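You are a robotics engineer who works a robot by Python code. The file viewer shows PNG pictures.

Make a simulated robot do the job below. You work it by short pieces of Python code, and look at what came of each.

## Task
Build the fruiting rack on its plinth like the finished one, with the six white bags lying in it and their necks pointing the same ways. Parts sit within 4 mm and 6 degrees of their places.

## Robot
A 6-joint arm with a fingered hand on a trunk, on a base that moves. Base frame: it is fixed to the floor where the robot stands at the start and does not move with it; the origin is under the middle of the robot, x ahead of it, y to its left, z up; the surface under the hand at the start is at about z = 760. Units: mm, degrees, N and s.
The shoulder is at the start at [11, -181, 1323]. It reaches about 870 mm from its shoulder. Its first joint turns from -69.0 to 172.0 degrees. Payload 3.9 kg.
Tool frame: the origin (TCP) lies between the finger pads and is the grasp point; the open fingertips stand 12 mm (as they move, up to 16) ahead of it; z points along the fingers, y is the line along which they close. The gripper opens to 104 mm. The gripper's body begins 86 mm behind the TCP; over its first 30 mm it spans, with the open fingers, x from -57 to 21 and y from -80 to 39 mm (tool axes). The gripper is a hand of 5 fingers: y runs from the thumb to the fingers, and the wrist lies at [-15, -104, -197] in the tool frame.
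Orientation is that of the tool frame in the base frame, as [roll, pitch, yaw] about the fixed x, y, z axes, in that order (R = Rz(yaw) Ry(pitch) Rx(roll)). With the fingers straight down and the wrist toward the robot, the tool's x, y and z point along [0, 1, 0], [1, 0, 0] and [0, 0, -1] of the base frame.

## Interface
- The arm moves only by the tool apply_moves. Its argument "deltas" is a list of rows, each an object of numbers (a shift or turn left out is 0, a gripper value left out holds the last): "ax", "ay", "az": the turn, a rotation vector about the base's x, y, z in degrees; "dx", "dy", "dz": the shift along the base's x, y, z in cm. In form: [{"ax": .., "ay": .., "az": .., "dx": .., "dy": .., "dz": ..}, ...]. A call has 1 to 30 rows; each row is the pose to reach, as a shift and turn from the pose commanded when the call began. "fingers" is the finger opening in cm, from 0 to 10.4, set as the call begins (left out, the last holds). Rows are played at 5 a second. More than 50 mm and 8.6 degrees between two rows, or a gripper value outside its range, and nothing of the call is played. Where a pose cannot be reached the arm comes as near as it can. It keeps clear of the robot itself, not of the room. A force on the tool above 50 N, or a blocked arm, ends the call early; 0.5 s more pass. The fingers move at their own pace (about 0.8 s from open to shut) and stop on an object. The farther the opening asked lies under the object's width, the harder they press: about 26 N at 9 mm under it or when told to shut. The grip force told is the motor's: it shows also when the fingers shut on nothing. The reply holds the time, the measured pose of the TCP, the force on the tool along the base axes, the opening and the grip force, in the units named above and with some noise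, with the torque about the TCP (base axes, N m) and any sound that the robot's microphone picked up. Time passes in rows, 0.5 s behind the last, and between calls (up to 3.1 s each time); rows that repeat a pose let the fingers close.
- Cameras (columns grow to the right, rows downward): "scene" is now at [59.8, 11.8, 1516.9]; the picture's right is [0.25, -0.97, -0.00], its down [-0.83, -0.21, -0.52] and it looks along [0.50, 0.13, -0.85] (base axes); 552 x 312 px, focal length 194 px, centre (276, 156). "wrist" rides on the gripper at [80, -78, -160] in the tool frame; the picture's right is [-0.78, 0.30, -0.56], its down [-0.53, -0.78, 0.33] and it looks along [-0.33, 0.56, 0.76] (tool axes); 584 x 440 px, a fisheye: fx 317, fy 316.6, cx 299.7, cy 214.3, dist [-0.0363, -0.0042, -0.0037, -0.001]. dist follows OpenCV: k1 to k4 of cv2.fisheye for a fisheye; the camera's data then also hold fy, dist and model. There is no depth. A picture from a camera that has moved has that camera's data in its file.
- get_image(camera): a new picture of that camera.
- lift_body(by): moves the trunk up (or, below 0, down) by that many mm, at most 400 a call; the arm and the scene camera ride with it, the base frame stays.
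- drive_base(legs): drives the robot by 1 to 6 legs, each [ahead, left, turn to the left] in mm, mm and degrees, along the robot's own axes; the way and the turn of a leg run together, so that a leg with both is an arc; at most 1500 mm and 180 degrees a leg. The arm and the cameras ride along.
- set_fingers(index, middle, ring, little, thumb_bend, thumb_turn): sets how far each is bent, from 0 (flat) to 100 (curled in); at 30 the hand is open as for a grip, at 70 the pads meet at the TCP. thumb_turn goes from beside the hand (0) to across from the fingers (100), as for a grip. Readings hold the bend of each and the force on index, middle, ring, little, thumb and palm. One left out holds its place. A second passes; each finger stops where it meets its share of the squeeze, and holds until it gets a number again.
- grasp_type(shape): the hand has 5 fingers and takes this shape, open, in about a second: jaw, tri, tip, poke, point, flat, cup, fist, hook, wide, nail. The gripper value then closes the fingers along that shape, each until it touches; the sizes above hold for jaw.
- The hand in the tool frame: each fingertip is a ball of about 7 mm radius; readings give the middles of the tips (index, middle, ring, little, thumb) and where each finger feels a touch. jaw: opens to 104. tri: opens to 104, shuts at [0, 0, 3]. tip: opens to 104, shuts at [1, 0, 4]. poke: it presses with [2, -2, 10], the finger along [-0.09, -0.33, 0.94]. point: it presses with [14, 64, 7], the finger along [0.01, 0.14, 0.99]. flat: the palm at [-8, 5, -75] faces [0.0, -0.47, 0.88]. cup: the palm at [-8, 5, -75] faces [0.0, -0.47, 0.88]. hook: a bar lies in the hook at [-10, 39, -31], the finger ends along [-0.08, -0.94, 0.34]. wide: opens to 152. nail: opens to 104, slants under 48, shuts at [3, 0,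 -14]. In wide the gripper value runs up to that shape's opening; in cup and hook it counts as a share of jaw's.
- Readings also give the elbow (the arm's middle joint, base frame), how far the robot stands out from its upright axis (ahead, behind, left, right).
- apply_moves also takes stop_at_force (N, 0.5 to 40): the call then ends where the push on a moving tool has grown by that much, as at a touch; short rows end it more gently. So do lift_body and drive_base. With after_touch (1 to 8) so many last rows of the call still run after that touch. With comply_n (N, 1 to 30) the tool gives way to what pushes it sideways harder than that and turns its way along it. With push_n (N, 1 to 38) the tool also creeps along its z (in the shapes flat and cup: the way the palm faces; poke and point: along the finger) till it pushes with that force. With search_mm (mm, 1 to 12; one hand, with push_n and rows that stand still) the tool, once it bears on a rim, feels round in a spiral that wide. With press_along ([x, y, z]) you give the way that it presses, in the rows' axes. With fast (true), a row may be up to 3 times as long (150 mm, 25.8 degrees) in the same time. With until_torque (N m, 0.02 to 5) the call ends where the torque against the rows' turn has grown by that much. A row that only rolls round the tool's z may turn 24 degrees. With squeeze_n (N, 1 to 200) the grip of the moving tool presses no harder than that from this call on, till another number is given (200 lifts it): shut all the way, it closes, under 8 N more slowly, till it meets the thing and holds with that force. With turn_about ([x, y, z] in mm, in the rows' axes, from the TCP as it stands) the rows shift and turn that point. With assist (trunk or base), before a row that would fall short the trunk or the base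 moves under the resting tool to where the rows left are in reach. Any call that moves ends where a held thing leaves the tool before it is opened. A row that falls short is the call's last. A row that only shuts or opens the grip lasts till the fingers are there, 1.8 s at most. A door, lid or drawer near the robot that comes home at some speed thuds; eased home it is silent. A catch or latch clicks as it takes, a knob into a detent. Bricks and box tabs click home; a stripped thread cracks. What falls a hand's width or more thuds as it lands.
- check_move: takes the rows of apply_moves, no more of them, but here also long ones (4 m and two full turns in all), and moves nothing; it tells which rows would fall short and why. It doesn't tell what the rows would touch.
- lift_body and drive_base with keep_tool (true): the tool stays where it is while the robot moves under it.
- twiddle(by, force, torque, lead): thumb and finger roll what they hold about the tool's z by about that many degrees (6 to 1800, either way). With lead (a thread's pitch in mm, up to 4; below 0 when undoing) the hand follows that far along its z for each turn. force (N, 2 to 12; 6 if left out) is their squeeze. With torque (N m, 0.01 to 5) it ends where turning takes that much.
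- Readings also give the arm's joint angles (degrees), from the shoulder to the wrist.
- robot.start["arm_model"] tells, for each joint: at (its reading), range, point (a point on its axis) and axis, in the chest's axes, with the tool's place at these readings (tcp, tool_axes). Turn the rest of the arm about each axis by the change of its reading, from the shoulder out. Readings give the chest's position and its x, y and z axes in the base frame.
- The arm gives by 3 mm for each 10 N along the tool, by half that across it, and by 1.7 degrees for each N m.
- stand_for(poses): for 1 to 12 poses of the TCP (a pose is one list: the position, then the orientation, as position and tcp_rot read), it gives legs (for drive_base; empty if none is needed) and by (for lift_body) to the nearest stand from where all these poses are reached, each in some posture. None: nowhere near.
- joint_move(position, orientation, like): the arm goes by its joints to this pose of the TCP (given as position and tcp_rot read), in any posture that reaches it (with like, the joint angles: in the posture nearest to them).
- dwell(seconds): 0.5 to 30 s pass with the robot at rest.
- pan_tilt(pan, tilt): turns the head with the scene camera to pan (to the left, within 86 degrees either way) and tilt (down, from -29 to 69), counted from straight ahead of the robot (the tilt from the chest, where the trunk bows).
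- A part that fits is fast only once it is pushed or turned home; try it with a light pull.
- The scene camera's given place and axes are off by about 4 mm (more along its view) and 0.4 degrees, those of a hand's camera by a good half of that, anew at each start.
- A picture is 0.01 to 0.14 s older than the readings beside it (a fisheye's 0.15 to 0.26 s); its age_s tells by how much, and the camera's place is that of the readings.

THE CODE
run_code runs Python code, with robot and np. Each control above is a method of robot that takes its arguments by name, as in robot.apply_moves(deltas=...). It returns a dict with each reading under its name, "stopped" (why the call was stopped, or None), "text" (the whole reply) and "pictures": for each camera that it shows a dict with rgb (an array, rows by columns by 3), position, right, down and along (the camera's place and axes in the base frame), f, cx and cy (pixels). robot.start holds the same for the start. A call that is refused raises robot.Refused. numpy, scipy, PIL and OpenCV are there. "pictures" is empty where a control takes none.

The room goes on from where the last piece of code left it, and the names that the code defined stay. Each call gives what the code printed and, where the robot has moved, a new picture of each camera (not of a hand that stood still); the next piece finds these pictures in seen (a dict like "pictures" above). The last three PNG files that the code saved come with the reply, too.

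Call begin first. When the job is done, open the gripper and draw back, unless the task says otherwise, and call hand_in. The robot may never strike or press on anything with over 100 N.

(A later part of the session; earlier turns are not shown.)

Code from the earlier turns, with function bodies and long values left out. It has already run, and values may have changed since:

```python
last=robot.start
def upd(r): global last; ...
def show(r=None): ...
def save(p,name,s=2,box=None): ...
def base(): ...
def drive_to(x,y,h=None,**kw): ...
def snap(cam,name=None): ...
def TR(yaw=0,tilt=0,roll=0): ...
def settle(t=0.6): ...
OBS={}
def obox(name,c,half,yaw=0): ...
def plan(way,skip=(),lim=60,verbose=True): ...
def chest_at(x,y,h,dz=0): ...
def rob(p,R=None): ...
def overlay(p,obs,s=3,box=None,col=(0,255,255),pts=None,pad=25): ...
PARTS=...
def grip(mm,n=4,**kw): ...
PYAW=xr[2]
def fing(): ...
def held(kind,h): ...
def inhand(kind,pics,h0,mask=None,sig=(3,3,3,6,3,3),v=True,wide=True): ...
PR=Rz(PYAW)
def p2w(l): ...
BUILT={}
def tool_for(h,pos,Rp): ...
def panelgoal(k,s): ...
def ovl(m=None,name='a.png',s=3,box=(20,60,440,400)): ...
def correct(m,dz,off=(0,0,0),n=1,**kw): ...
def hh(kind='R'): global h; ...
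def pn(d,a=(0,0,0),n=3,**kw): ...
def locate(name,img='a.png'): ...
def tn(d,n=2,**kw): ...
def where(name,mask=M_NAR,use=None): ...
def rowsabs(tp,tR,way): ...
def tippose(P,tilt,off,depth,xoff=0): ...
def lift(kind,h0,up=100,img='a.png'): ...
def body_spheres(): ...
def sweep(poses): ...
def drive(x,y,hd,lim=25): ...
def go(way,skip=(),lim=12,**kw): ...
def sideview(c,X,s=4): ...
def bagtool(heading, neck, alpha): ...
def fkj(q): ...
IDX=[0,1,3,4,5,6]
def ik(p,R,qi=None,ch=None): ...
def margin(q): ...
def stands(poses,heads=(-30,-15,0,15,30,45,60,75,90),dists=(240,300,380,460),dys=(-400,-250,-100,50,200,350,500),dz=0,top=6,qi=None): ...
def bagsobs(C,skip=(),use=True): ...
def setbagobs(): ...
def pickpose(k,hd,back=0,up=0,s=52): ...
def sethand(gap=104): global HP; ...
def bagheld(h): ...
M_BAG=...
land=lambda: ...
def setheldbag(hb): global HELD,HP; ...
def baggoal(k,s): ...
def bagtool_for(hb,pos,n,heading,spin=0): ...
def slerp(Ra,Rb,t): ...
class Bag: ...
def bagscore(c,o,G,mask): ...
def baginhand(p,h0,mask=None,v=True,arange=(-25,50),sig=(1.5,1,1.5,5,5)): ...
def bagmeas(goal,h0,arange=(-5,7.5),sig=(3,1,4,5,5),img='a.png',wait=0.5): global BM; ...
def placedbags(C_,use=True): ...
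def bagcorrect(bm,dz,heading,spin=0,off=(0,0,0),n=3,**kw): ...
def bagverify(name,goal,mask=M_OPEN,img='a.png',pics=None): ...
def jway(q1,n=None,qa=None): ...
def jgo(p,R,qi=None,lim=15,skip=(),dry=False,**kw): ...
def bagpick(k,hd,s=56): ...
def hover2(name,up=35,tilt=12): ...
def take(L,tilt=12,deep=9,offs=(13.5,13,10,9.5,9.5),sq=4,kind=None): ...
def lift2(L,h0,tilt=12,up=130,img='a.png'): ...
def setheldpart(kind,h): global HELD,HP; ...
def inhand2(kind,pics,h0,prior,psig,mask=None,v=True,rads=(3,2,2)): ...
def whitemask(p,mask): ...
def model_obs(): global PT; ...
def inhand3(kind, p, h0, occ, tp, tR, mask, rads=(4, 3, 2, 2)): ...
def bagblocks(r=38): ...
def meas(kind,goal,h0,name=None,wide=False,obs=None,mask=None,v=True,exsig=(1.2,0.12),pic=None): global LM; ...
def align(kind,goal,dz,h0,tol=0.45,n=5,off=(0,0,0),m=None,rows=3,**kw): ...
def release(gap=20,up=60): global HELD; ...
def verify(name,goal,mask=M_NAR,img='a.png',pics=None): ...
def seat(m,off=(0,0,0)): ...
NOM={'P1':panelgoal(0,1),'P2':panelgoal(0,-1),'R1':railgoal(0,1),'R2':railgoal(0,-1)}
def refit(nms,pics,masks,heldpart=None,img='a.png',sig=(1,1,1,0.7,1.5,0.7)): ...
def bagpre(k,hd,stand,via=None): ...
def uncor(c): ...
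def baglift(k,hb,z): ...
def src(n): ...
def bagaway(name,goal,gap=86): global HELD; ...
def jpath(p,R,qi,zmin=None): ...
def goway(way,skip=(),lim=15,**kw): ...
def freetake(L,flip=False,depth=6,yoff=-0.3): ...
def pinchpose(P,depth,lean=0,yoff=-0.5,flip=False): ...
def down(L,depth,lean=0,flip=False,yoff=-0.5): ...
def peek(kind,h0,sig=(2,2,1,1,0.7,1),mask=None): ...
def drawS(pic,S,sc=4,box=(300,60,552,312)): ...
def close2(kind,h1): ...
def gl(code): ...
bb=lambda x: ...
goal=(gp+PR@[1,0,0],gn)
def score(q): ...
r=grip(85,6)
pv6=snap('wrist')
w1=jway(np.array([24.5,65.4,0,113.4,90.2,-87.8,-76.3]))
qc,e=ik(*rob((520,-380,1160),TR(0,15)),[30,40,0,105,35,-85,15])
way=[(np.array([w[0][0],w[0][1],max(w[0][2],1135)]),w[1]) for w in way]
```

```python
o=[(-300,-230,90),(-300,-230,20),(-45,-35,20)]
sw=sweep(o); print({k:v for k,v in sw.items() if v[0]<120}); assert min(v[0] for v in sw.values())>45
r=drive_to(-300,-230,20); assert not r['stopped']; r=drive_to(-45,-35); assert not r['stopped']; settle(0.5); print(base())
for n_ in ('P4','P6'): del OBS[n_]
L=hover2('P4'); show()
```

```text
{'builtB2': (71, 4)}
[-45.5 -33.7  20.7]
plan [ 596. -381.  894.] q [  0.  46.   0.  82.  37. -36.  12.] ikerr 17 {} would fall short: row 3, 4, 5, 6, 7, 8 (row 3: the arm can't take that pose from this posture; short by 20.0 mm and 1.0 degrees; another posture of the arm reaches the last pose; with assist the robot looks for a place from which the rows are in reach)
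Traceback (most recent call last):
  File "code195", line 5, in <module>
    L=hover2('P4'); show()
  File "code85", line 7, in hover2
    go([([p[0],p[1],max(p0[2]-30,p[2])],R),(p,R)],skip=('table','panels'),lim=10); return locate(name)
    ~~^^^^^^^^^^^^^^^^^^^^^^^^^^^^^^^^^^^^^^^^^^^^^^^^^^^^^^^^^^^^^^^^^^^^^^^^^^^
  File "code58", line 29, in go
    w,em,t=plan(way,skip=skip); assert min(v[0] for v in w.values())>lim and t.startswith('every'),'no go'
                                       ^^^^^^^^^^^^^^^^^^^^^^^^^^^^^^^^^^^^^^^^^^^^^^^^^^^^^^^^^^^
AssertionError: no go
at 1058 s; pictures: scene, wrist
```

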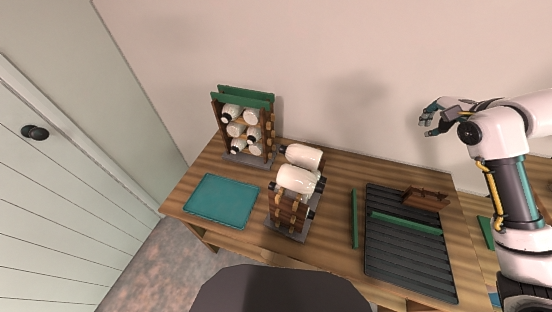

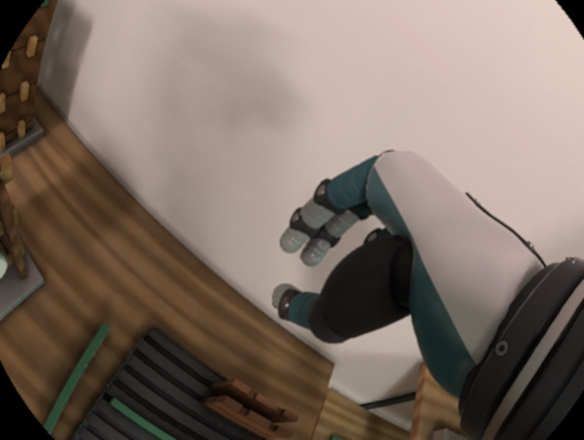

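```python
def hover3(name,up=35,tilt=12,qi=[0,46,0,82,37,-36,12]):
    p,R=tippose(PARTS[name],tilt,14,-up)
    way=jpath(p+[0,0,40],R,qi,p[2]+40)+[(p,R)]; goway(way,skip=('table','panels'),lim=20); return locate(name)
L=hover3('P4'); show()
```

```text
q1 [ -3.  52.   0.  88.  38. -39.  19.] [[600.0, -246.0, 1085.0], [596.0, -381.0, 934.0]]
plan [ 596. -381.  894.] q [  0.  46.   0.  82.  37. -36.  12.] ikerr 0 {} every row is in reach
locate P4 [ 0.15  0.32  0.08 -0.35] tool [ 595.71 -379.03  891.99] read [ 595.9 -378.8  891.7]
t 1061.1 pos [595.9, -378.8, 891.7] rot [167.8, 0.0, 97.8] F [0.7, -0.2, -0.4] T [0.0, 0.0, 0.0] gap 19.5 ff 0.2 [0.0, 0.0, 0.1, 0.0, 0.1, 0.0] stop None
   q [-0.2, 46.0, 0.0, 83.1, 36.0, -36.4, 13.2] elbow [143.1, -410.4, 1104.8] base [-45.5, -33.7, 20.7] trunk [-435.0, 22.0]
at 1061 s; pictures: scene, wrist, a.png
```

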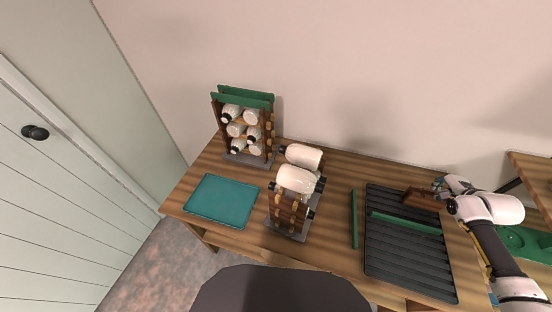

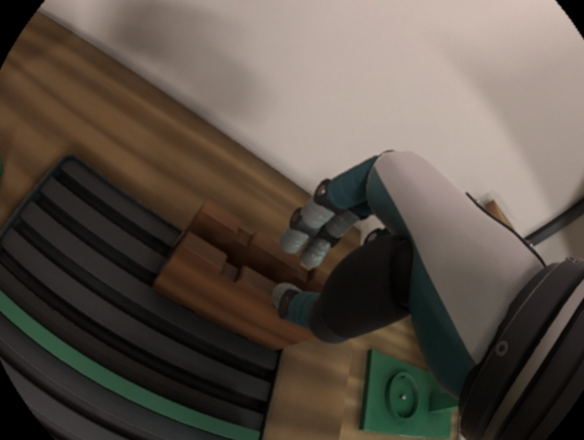

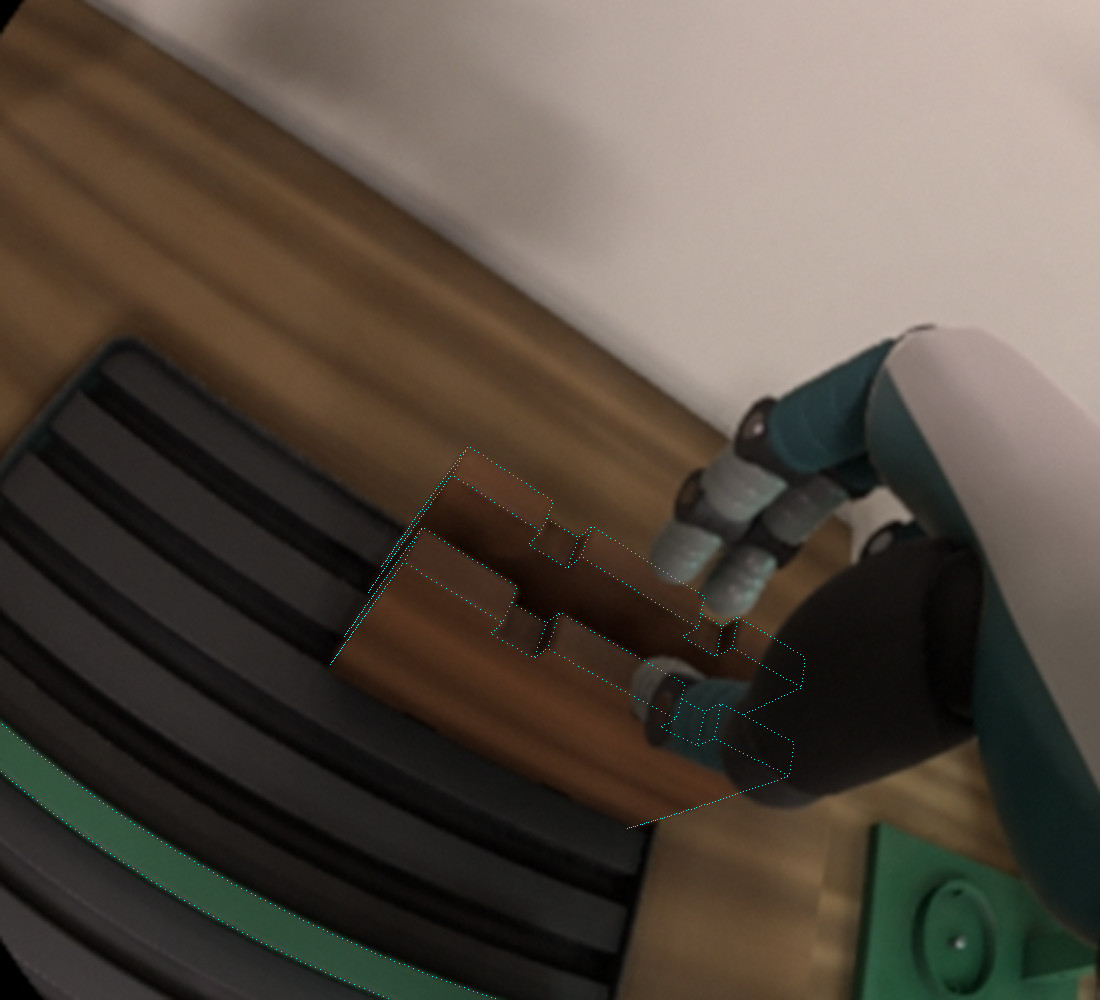

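```python
h=take(L,offs=(13.5,12,8,7,7),deep=10)
upd(robot.set_fingers(index=75,middle=75)); print(fing())
h=lift2(L,h,up=130); show()
out=[]
for x_ in (480,520,560,600,640):
    for y_ in (-350,-400,-450,-500):
        for hd in (-20,-10,0,10):
            q,e=ik(*rob((x_,y_,1200),TR(hd,4)),[35,50,0,95,45,-90,15])
            if e<1: out.append((score(q),(x_,y_,hd),np.round(q[IDX]).astype(int).tolist()))
out.sort(key=lambda a:-a[0])
for o in out[:8]: print(round(o[0]),o[1:])
```

```text
take: free [590.4, -381.8, 850.9] [ 588.97 -381.09  849.22] [-0.1, 0.7, -0.4] [0.0, 0.1, 0.0, 0.1, 0.0, 0.0] None
free [592.1, -380.6, 850.1] [-0.1, -0.4, 0.0] [1.7, 1.6, 0.0, 0.0, 3.4, 0.0] [[8.9, 4.3, 3.6], [-8.2, 3.8, 4.6], None, None, [0.3, -8.2, 4.4]]
{'gap': 7.7, 'ff': 4.1, 'f': [1.7, 2.2, 0.0, 0.1, 3.9, 0.1], 'F': [-0.1, -0.1, -0.8], 'T': [0.0, 0.01, -0.01], 'tips': [[9.3, 9.5, 4.0], [-8.9, 10.4, 4.1], [-25.3, -6.6, -60.6], [-35.9, -7.0, -66.9], [-0.3, -14.8, 3.2]]} [[10.1, 4.4, 4.4], [-8.7, 4.0, 2.9], None, None, [-0.2, -7.4, 4.6]]
inhand 863 [  2.37  -3.64 -11.68   1.5   -1.55   3.22]
inhand 857 [  2.33  -3.55 -11.46   1.48  -1.55   3.25]
inhand 839 [  2.89  -2.39 -13.4    4.72  -1.43   0.64]
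{'gap': 10.1, 'ff': 3.8, 'f': [2.1, 1.3, 0.0, 0.0, 3.5, 0.0], 'F': [0.2, 0.2, -0.3], 'T': [-0.04, -0.01, 0.01], 'tips': [[9.3, 9.5, 4.0], [-9.6, 9.7, 4.3], [-25.3, -6.2, -62.5], [-36.9, -6.1, -68.4], [-0.3, -14.8, 3.2]]}
lift None [0.4, 0.0, -1.1]
inhand 708 [ 0.34  0.27 -9.75  7.09  0.94 -0.76]
inhand 707 [ 0.35  0.28 -9.83  7.09  0.96 -0.83]
inhand 657 [  0.44  -3.15 -15.72   1.59   0.12   0.66]
{'gap': 10.0, 'ff': 2.9, 'f': [2.0, 1.5, 0.0, 0.0, 3.4, 0.0], 'F': [-0.1, 0.4, -0.3], 'T': [0.03, 0.0, -0.01], 'tips': [[9.3, 9.5, 4.0], [-9.6, 9.7, 4.3], [-25.3, -6.2, -62.5], [-36.9, -6.1, -68.4], [-0.3, -14.8, 3.2]]}
t 1071.1 pos [578.2, -382.5, 981.7] rot [-180.0, -0.2, 97.6] F [-0.1, 0.4, -0.3] T [0.03, 0.0, -0.01] gap 10.0 ff 2.9 [2.0, 1.5, 0.0, 0.0, 3.4, 0.0] stop None
   q [1.2, 59.8, 0.0, 94.3, 48.1, -57.9, 19.7] elbow [162.9, -453.6, 1163.8] base [-45.5, -33.7, 20.7] trunk [-435.0, 22.0]
32 ((480, -450, 0), [24, 67, 112, 62, -83, 20])
30 ((640, -500, -20), [65, 27, 59, 11, -85, 3])
30 ((640, -500, -10), [66, 29, 57, 20, -85, -7])
30 ((640, -500, 0), [69, 30, 53, 27, -85, -18])
29 ((480, -450, 10), [25, 69, 109, 71, -80, 9])
28 ((480, -500, -10), [23, 70, 107, 59, -81, 25])
27 ((480, -400, 10), [28, 60, 116, 64, -88, 14])
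26 ((640, -450, -10), [62, 25, 67, 17, -89, -2])
at 1071 s; pictures: scene, wrist, a.png
```

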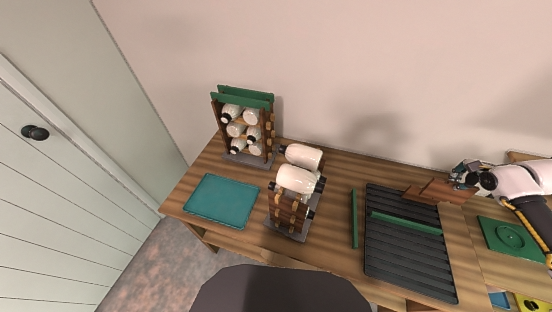

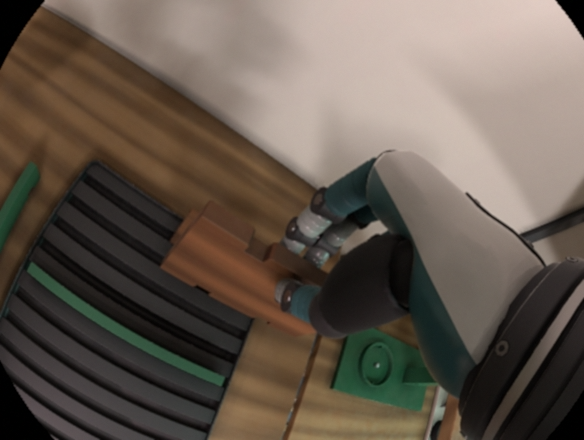

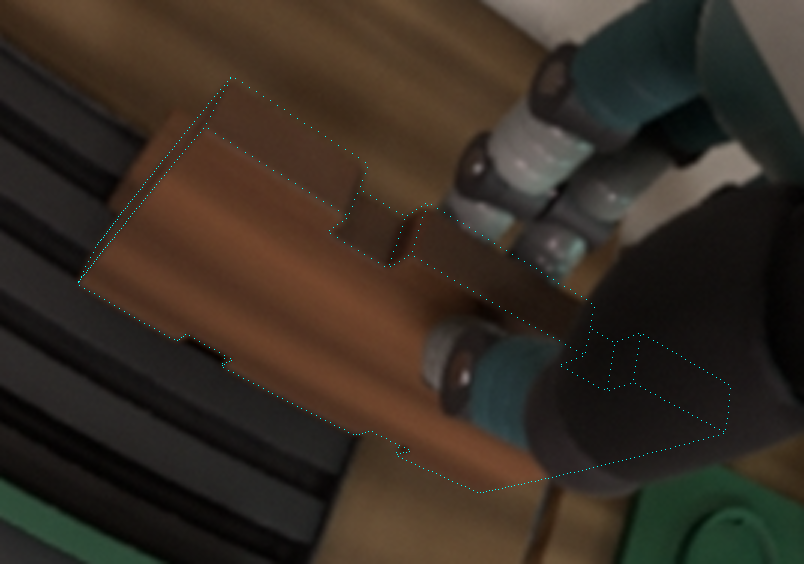

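```python
way=jpath(*rob((490,-450,1205),TR(0,5)),[24,67,0,112,62,-83,20],982); goway(way,skip=('panels',),lim=30)
settle(); h,cs=inhand('P',[snap('wrist')],[0.6,-0.6,-11,6,0.5,-0.3]); save(overlay(cs[0],[held('P',h)],3),'b.png',1)
drive(-245,465,30); show()
goal=panelgoal(2,1); goal=(goal[0]+PR@[0.9,-0.2,0],goal[1])
ph,Rh=tool_for(h,goal[0]+[0,0,108],goal[1])
way=jpath(ph,Rh,[39,66,0,66,49,-78,5],ph[2]); plan(way,lim=90)
```

```text
q1 [ 28.  62.   0. 110.  59. -86.  18.] [[591.0, -321.0, 1096.0]]
plan [ 572. -281. 1205.] q [ 28.  62.   0. 110.  59. -86.  18.] ikerr 0 {} every row is in reach
inhand 719 [  0.81  -1.06 -11.     2.33  -0.48   1.24]
inhand 718 [  0.8   -1.03 -10.94   2.35  -0.47   1.24]
inhand 718 [  0.77  -0.96 -10.75   2.36  -0.46   1.26]
drive clearance [43, 43]
base [-240.4  463.5   29.5]
t 1078.5 pos [406.6, 315.3, 1203.8] rot [174.8, 0.1, 120.1] F [-0.4, 0.5, -0.8] T [-0.02, -0.01, -0.02] gap 10.0 ff 3.3 [1.9, 1.3, 0.0, 0.1, 3.4, 0.0] stop None
   q [27.2, 63.1, 0.0, 111.6, 59.8, -85.3, 18.8] elbow [88.3, 105.3, 1213.2] base [-240.4, 463.5, 29.5] trunk [-435.0, 22.0]
q1 [ 36.  68.   0.  74.  52. -79.  10.] [[450.0, 248.0, 1207.0], [493.0, 89.0, 1191.0]]
plan [ 493.   89. 1191.] q [ 36.  68.   0.  74.  52. -79.  10.] ikerr 0 {'model': (49, 24), 'builtR2': (89, 22), 'builtB2': (31, 20)} every row is in reach
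at 1078 s; pictures: scene, wrist, b.png
```

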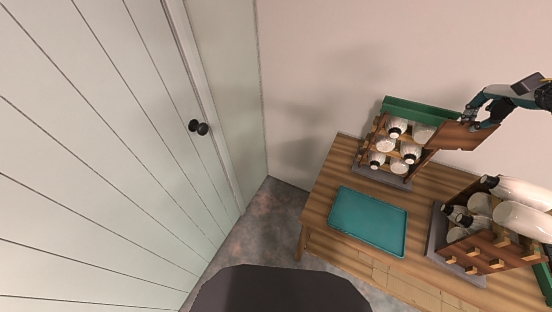

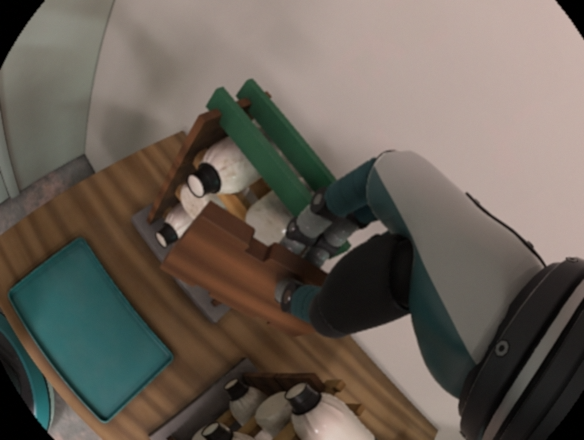

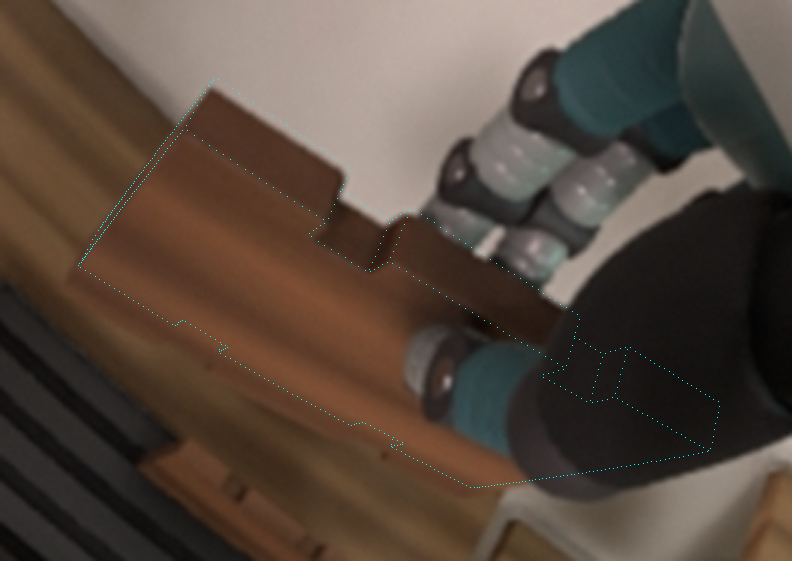

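```python
settle(0.5); p=snap('wrist'); h,cs=inhand('P',[p],[0.5,-0.3,-10.3,7.2,0.9,-0.8],wide=False); save(overlay(cs[0],[held('P',h)],4),'a.png',1)
```

```text
inhand 781 [-0.02  0.88 -7.58  7.31  1.03 -0.61]
at 1079 s; pictures: scene, wrist, a.png
```

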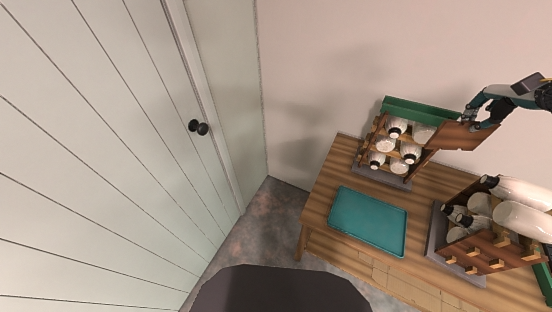

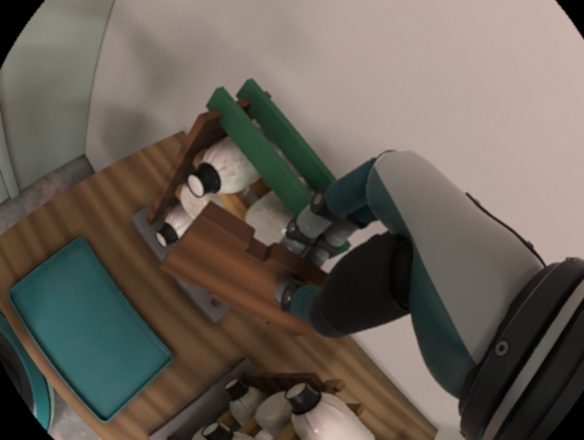

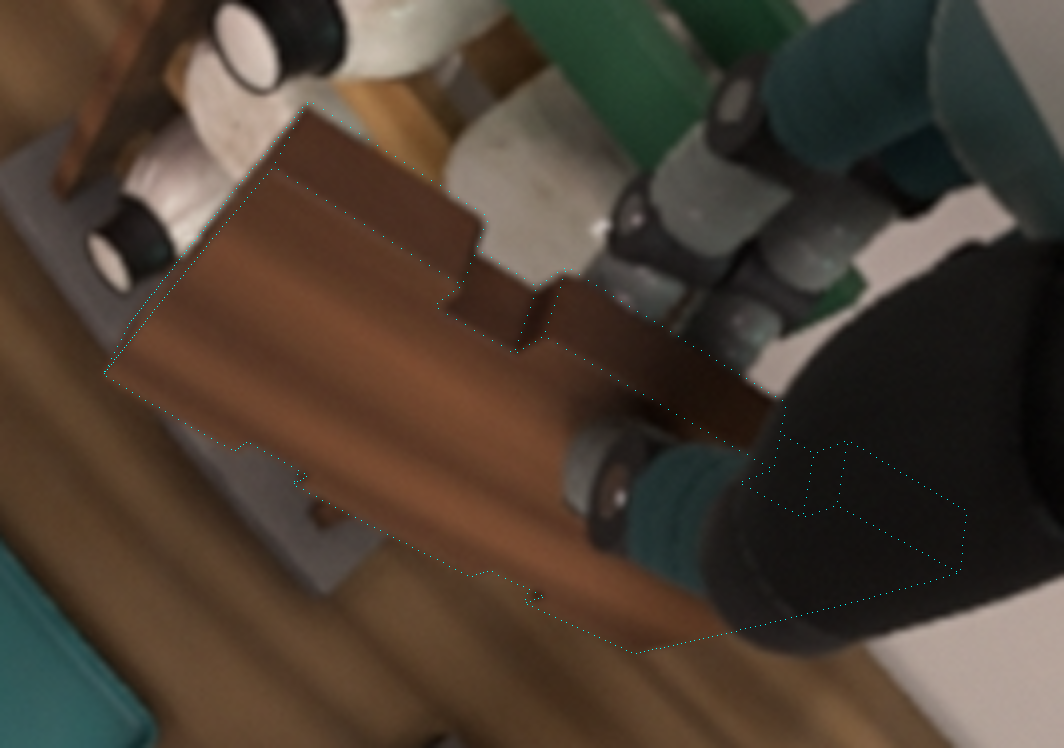

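```python
h=np.array([0.6,0.0,-9.5,7.3,1.0,-0.6]); HPR=np.r_[h[:3],7,0.8,-0.5]; setheldpart('P',h)
ph,Rh=tool_for(h,goal[0]+[0,0,108],goal[1])
way=jpath(ph,Rh,[39,66,0,66,49,-78,5],ph[2]); goway(way,lim=20)
m=meas('P',goal,h); ovl(); show()
```

```text
q1 [ 18.  79.   0.  82.  59. -65.  23.] [[458.0, 214.0, 1192.0]]
plan [ 492.   88. 1192.] q [ 17.  79.   0.  82.  60. -65.  23.] ikerr 0 {'model': (53, 24), 'builtB2': (30, 20)} every row is in reach
h [ 0.43 -0.57 -9.68  6.65  0.89 -1.32] | err ends [ -0.31  -0.49 107.5 ] [  0.05  -0.48 107.63] rot [-0.13 -0.48  0.37] F [-1.0, -0.3, -0.7] cam shift [-0.76 -0.35 -1.29]
t 1081.8 pos [492.7, 88.7, 1193.1] rot [172.8, 0.9, 90.0] F [-1.0, -0.3, -0.7] T [-0.02, -0.01, 0.0] gap 10.0 ff 3.6 [2.0, 1.4, 0.0, 0.0, 3.4, 0.0] stop None
   q [13.5, 82.5, 0.0, 83.5, 61.8, -62.2, 25.7] elbow [58.5, 46.9, 1298.1] base [-240.4, 463.5, 29.5] trunk [-435.0, 22.0]
at 1082 s; pictures: scene, wrist, a.png
```

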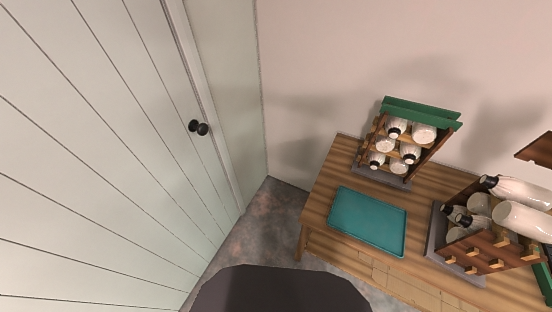

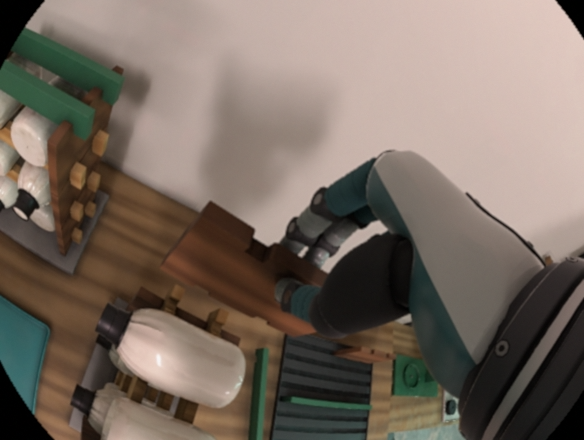

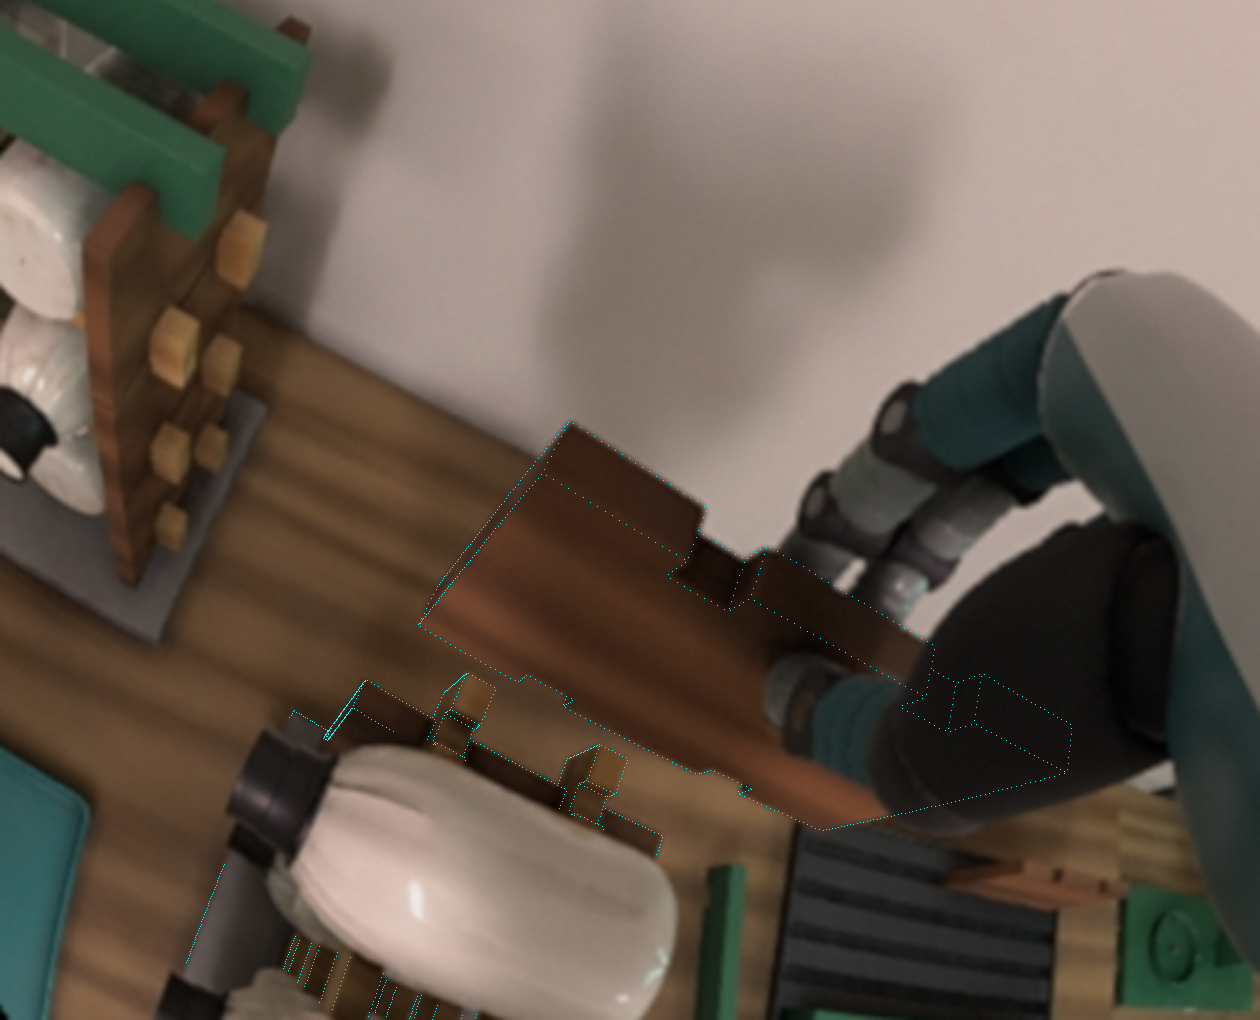

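```python
b=base(); ps=[tool_for(m['h'],goal[0]+[0,0,dz],goal[1]) for dz in (108,50,0)]
for dx,dy,dh in ((0,0,0),(-30,0,0),(-50,0,0),(0,0,-5),(0,0,-10),(20,0,-10),(-30,-30,0),(40,30,-12)):
    ch=chest_at(b[0]+dx,b[1]+dy,b[2]+dh,0); q=np.array(last['joint angles']); Q=[]
    for p,R in ps: q,e=ik(p,R,q,ch); Q.append((np.round(q[IDX]).astype(int).tolist(),round(e)))
    print((dx,dy,dh),Q)
```

```text
(0, 0, 0) [([30, 71, 78, 52, -74, 17], 0), ([16, 73, 80, 55, -62, 22], 0), ([12, 70, 78, 52, -57, 23], 0)]
(-30, 0, 0) [([48, 59, 65, 38, -78, 4], 0), ([37, 60, 67, 42, -70, 8], 0), ([30, 59, 66, 43, -63, 9], 0)]
(-50, 0, 0) [([58, 54, 54, 31, -77, -3], 0), ([47, 55, 57, 36, -70, 1], 0), ([41, 54, 56, 38, -64, 2], 0)]
(0, 0, -5) [([47, 54, 72, 37, -82, 6], 0), ([37, 55, 74, 39, -74, 9], 0), ([31, 54, 73, 40, -67, 10], 0)]
(0, 0, -10) [([56, 43, 66, 28, -83, 0], 0), ([48, 44, 68, 30, -77, 2], 0), ([42, 43, 67, 31, -70, 3], 0)]
(20, 0, -10) [([50, 47, 74, 32, -85, 4], 0), ([41, 48, 76, 34, -78, 7], 0), ([35, 47, 75, 34, -71, 7], 0)]
(-30, -30, 0) [([47, 56, 69, 36, -80, 8], 0), ([36, 58, 71, 39, -72, 12], 0), ([30, 57, 70, 39, -66, 13], 0)]
(40, 30, -12) [([49, 49, 76, 36, -85, 3], 0), ([39, 50, 77, 38, -77, 6], 0), ([33, 49, 76, 38, -71, 6], 0)]
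at 1082 s; pictures: none, as the robot has not moved
```

```python
r=upd(robot.drive_base(legs=[[0,0,-5]],keep_tool=True)); print(r['stopped']); settle(0.5); show()
m=meas('P',goal,m['h']); OFF3=(0.2,0.2,0)
correct(m,22,OFF3,n=5,stop_at_force=3); m=align('P',goal,21,m['h'],tol=0.9,n=3,off=OFF3); ovl(); print(fing())
```

```text
None
t 1084.0 pos [492.8, 88.0, 1193.1] rot [172.6, 1.1, 89.8] F [-0.5, -0.3, -0.6] T [-0.01, 0.0, 0.0] gap 10.0 ff 3.5 [2.0, 1.6, 0.1, 0.1, 3.5, 0.0] stop None
   q [41.4, 57.2, 0.0, 77.2, 39.7, -80.0, 9.4] elbow [89.5, 110.2, 1220.4] base [-237.0, 463.5, 25.2] trunk [-436.0, 21.0]
h [ 0.5  -0.39 -8.85  6.56  0.77 -0.98] | err ends [  1.14  -0.86 106.56] [  1.17  -0.86 107.04] rot [-0.5  -0.76  0.04] F [0.5, -0.9, -1.2] cam shift [-0.17  0.57 -1.24]
h [ 0.29 -0.31 -8.83  6.38  0.77 -0.94] | err ends [-1.24 -0.76 22.14] [-1.25 -0.76 22.35] rot [-0.21 -0.11 -0.01] F [0.5, 0.7, 0.1] cam shift [0.55 1.76 0.59]
h [ 0.36 -0.52 -9.1   5.99  0.65 -0.79] | err ends [ 1.63  0.06 21.02] [ 1.47  0.06 21.37] rot [-0.36 -0.44 -0.16] F [-0.2, -0.1, -1.8] cam shift [-0.36 -0.03 -0.6 ]
h [ 0.29 -0.37 -8.93  6.5   0.88 -0.96] | err ends [-0.57  0.26 21.48] [-0.52  0.26 21.11] rot [0.38 0.34 0.05] F [-0.1, -0.3, -1.9] cam shift [-0.02  0.55 -0.87]
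{'gap': 10.0, 'ff': 3.5, 'f': [1.9, 1.5, 0.0, 0.1, 3.4, 0.0], 'F': [-0.1, -0.3, -1.9], 'T': [0.02, 0.01, -0.02], 'tips': [[9.3, 9.5, 4.0], [-9.6, 9.7, 4.3], [-25.3, -6.2, -62.5], [-36.9, -6.1, -68.4], [-0.4, -12.3, 3.0]]}
at 1092 s; pictures: scene, wrist, a.png
```

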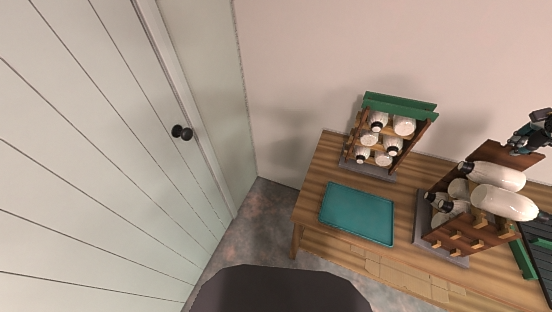

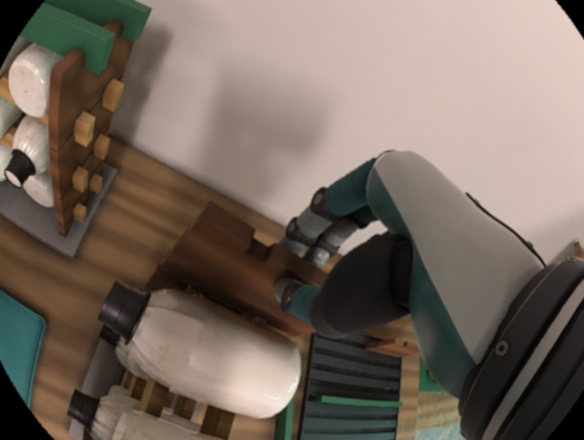

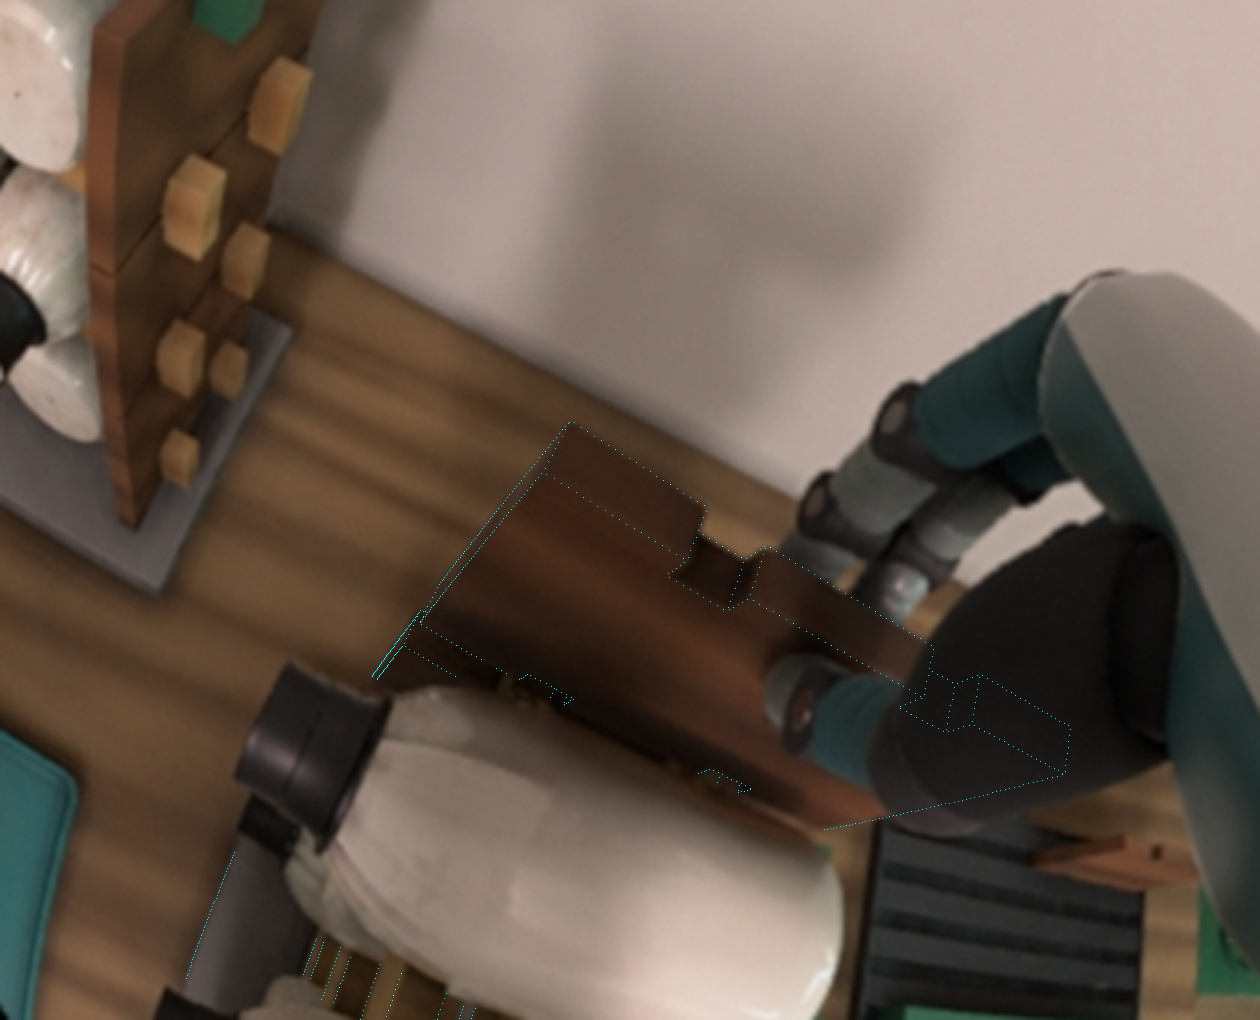

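```python
m=seat(m,OFF3); ovl()
```

```text
drop: free []
h [ 0.29 -0.37 -8.83  6.64  0.83 -0.98] | err ends [ 0.09  1.15 11.01] [ 0.15  1.15 10.71] rot [0.31 0.48 0.06] F [0.0, -0.4, -0.8] cam shift [ 0.52  0.55 -0.79]
drop: stopped in row 6: the force on the tool  []
h [ 0.46 -0.03 -9.31  7.52  0.56 -0.83] | err ends [-1.27 -0.33  0.72] [-1.43 -0.32  0.82] rot [-0.1   0.75 -0.17] F [0.3, -0.4, 0.2] cam shift [-0.19  0.5  -0.7 ]
h [ 0.46  0.23 -9.22  7.52  0.52 -0.8 ] | err ends [-1.11 -0.49  0.24] [-1.3  -0.49  0.36] rot [-0.13  0.72 -0.19] F [0.0, -0.1, 2.7] cam shift [-0.06  0.58 -0.8 ]
{'gap': 9.4, 'ff': 4.0, 'f': [2.4, 1.6, 0.0, 0.0, 4.0, 0.0], 'F': [0.0, -0.1, 2.7], 'T': [-0.03, 0.01, -0.02], 'tips': [[9.3, 9.5, 4.0], [-9.9, 10.7, 4.7], [-25.3, -6.2, -62.5], [-36.9, -6.1, -68.4], [0.7, -13.2, 2.1]]}
at 1098 s; pictures: scene, wrist, a.png
```

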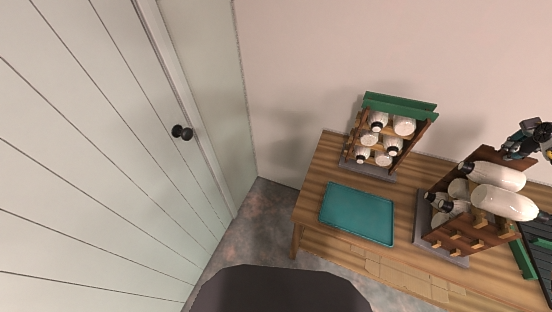

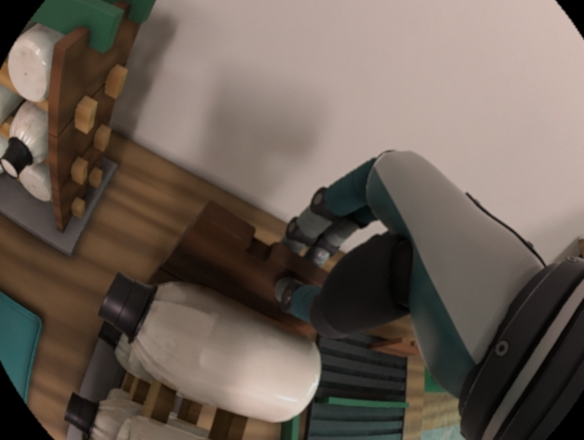

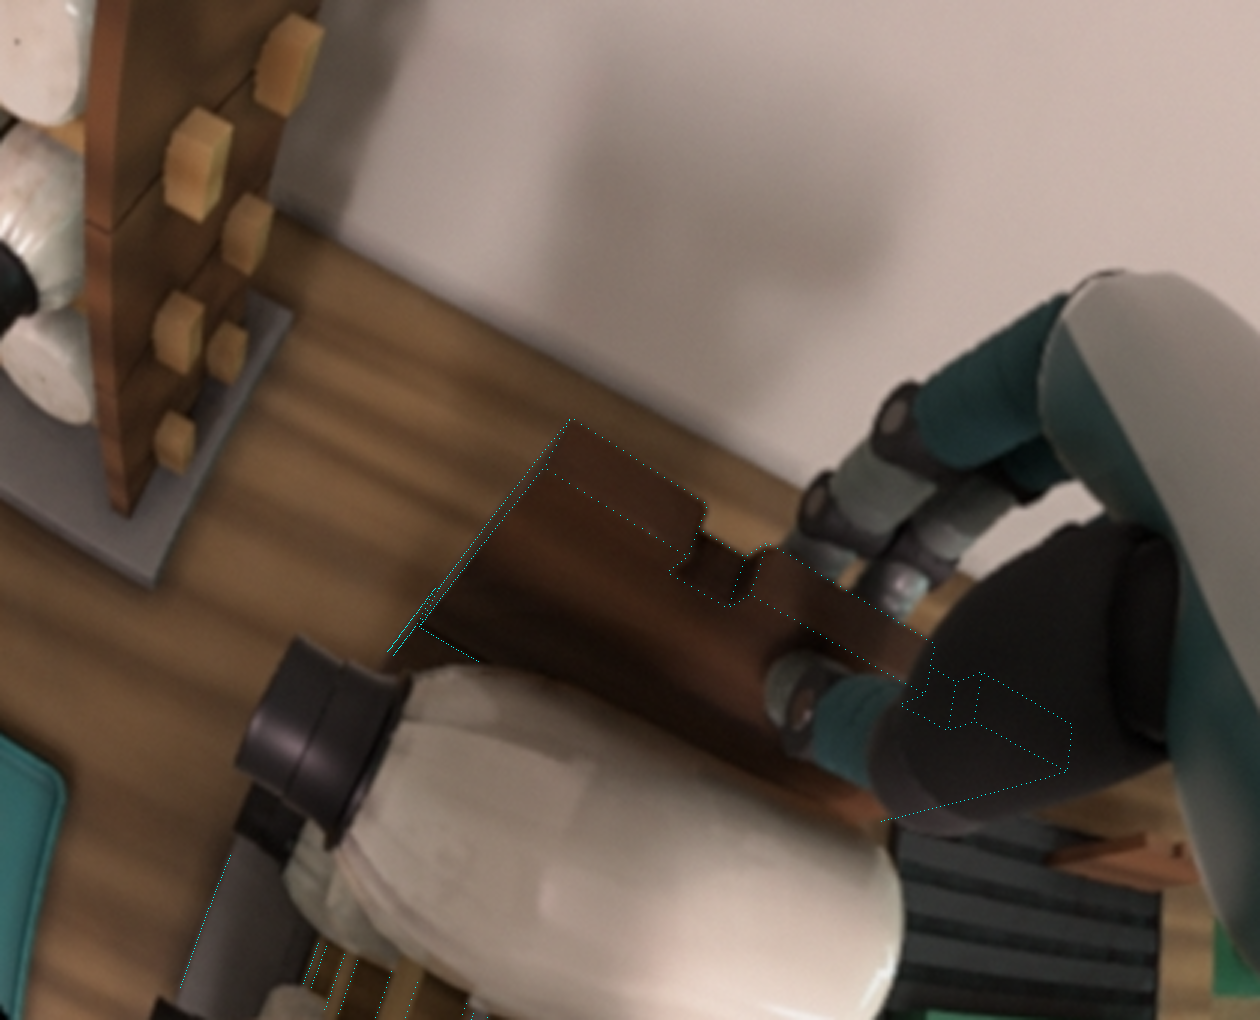

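```python
release(); BUILT['P4']=NOM['P4']=goal; verify('P4',goal); pv7=snap('wrist')
obox('builtP2',p2w([100,0,264]),[7,65,48],PYAW)
way=jpath(*rob((500,-450,1190),TR(-5,8)),[28,60,0,110,59,-86,18],1170); goway(way,lim=25); grip(18,3,squeeze_n=4); sethand(18)
drive(-45,-45,24); show()
```

```text
{'gap': 21.2, 'ff': 0.1, 'f': [0.1, 0.0, 0.0, 0.0, 0.1, 0.0], 'F': [0.4, 0.2, -0.2], 'T': [-0.02, -0.01, 0.01], 'tips': [[8.9, 15.9, 3.6], [-8.7, 17.0, 3.5], [-25.3, -6.9, -55.1], [-35.9, -7.2, -61.9], [-0.1, -18.5, 3.4]]}
verify P4 [-0.46 -0.13  1.47  0.68  0.37  0.66]
q1 [ 26.  57.   0. 110.  50. -84.  21.] [[461.0, 185.0, 1174.0]]
plan [ 407.  269. 1190.] q [ 26.  57.   0. 110.  50. -84.  21.] ikerr 0 {'builtP2': (49, 4)} every row is in reach
drive clearance [82, 83]
base [-42.  -45.1  23.7]
t 1111.7 pos [599.9, -257.4, 1190.5] rot [171.5, 0.2, 109.2] F [0.1, 0.6, -0.1] T [-0.04, -0.01, -0.05] gap 17.4 ff 0.1 [0.1, 0.1, 0.0, 0.0, 0.1, 0.0] stop None
   q [26.0, 57.5, 0.0, 111.6, 49.8, -84.1, 21.6] elbow [248.1, -423.6, 1188.0] base [-42.0, -45.1, 23.7] trunk [-436.0, 21.0]
at 1112 s; pictures: scene, wrist, a.png
```

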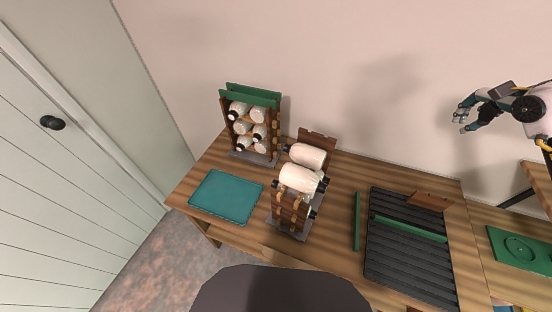

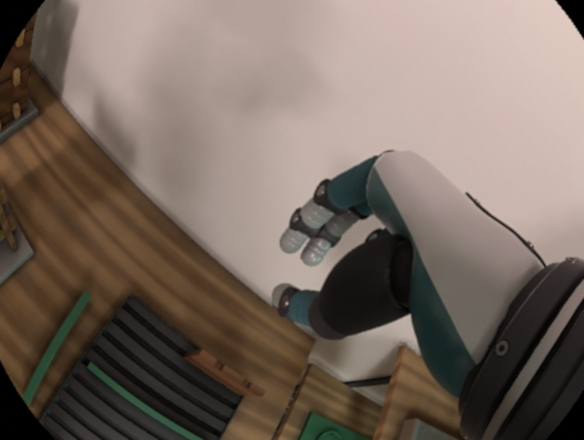

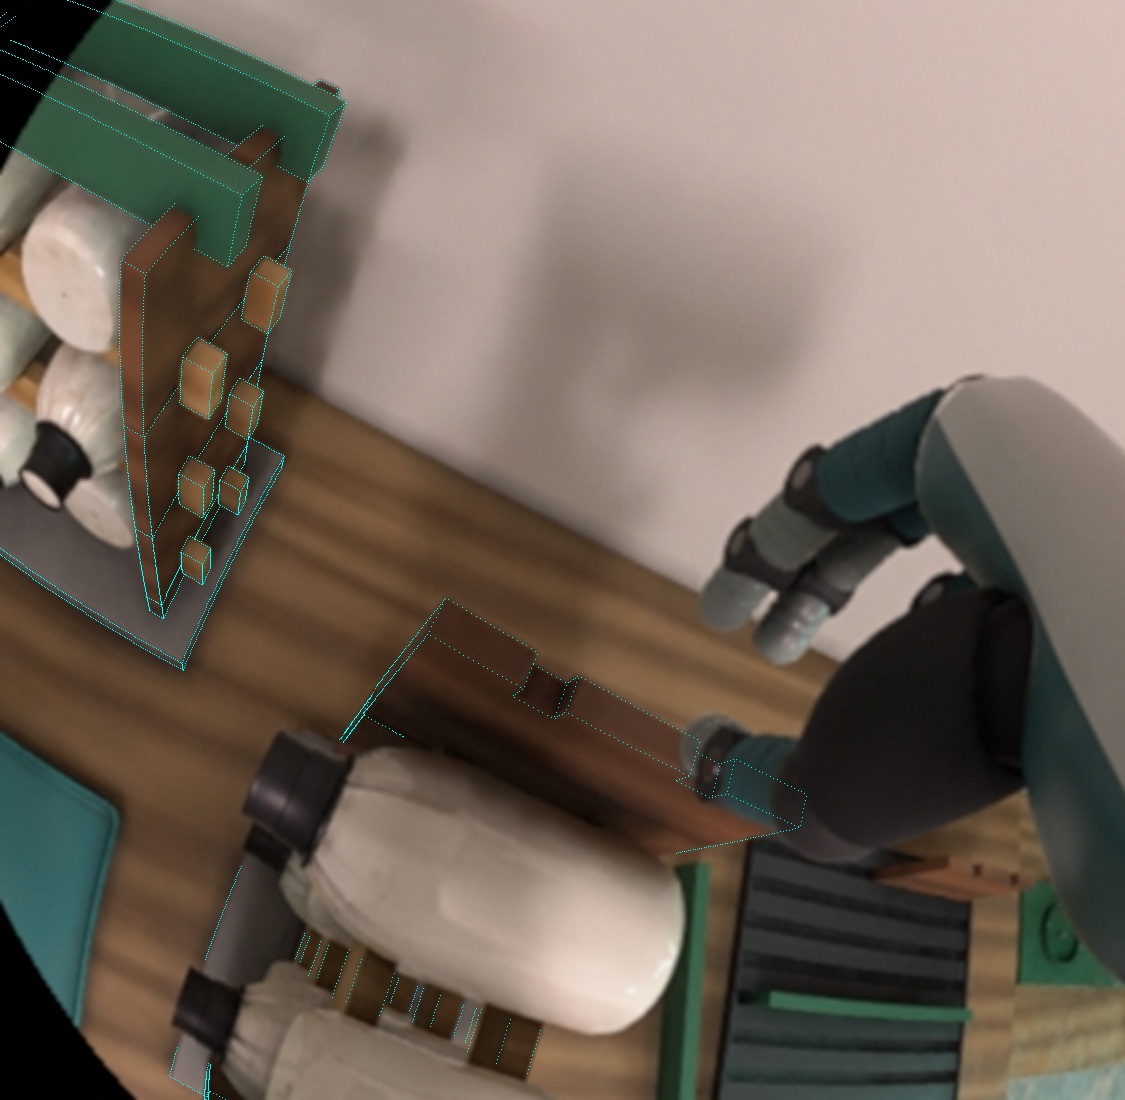

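```python
grip(24,3,squeeze_n=4); sethand(24)
P=np.array(PARTS['P6']); p,R=pinchpose(P,-40,0,0)
way=jpath(p+[0,0,40],R,[5,46,0,78,37,-45,10],p[2]+40)+[(p,R)]; goway(way,skip=('table','panels'),lim=20); L=locate('P6','b.png')
h0=down(L,10,0,yoff=0); h1=peek('P',h0)
```

```text
q1 [ 14.  47.   0.  77.  41. -59.   8.] [[638.0, -307.0, 1077.0]]
plan [ 630. -376.  899.] q [ 15.  43.   0.  71.  39. -54.   4.] ikerr 0 {} every row is in reach
locate P6 [-0.16  0.62 -0.   -0.26] tool [ 628.66 -375.71  898.13] read [ 628.9 -375.5  897.9]
down None [630.8, -376.1, 848.4] [ 629.98 -375.2   848.55] {'gap': 22.5, 'ff': 0.1, 'f': [0.1, 0.0, 0.0, 0.0, 0.1, 0.0], 'F': [0.5, 0.8, 0.6], 'T': [0.01, 0.01, 0.02], 'tips': [[9.5, 18.7, 4.0], [-8.0, 18.8, 4.2], [-25.1, -7.1, -54.9], [-35.9, -7.2, -61.9], [0.1, -20.0, 3.5]]}
peek [-0.38  0.34 -8.95 -1.31  0.11 -0.09] expected [  0.   0. -10.   0.   0.  -0.]
at 1120 s; pictures: scene, wrist, b.png, a.png
```

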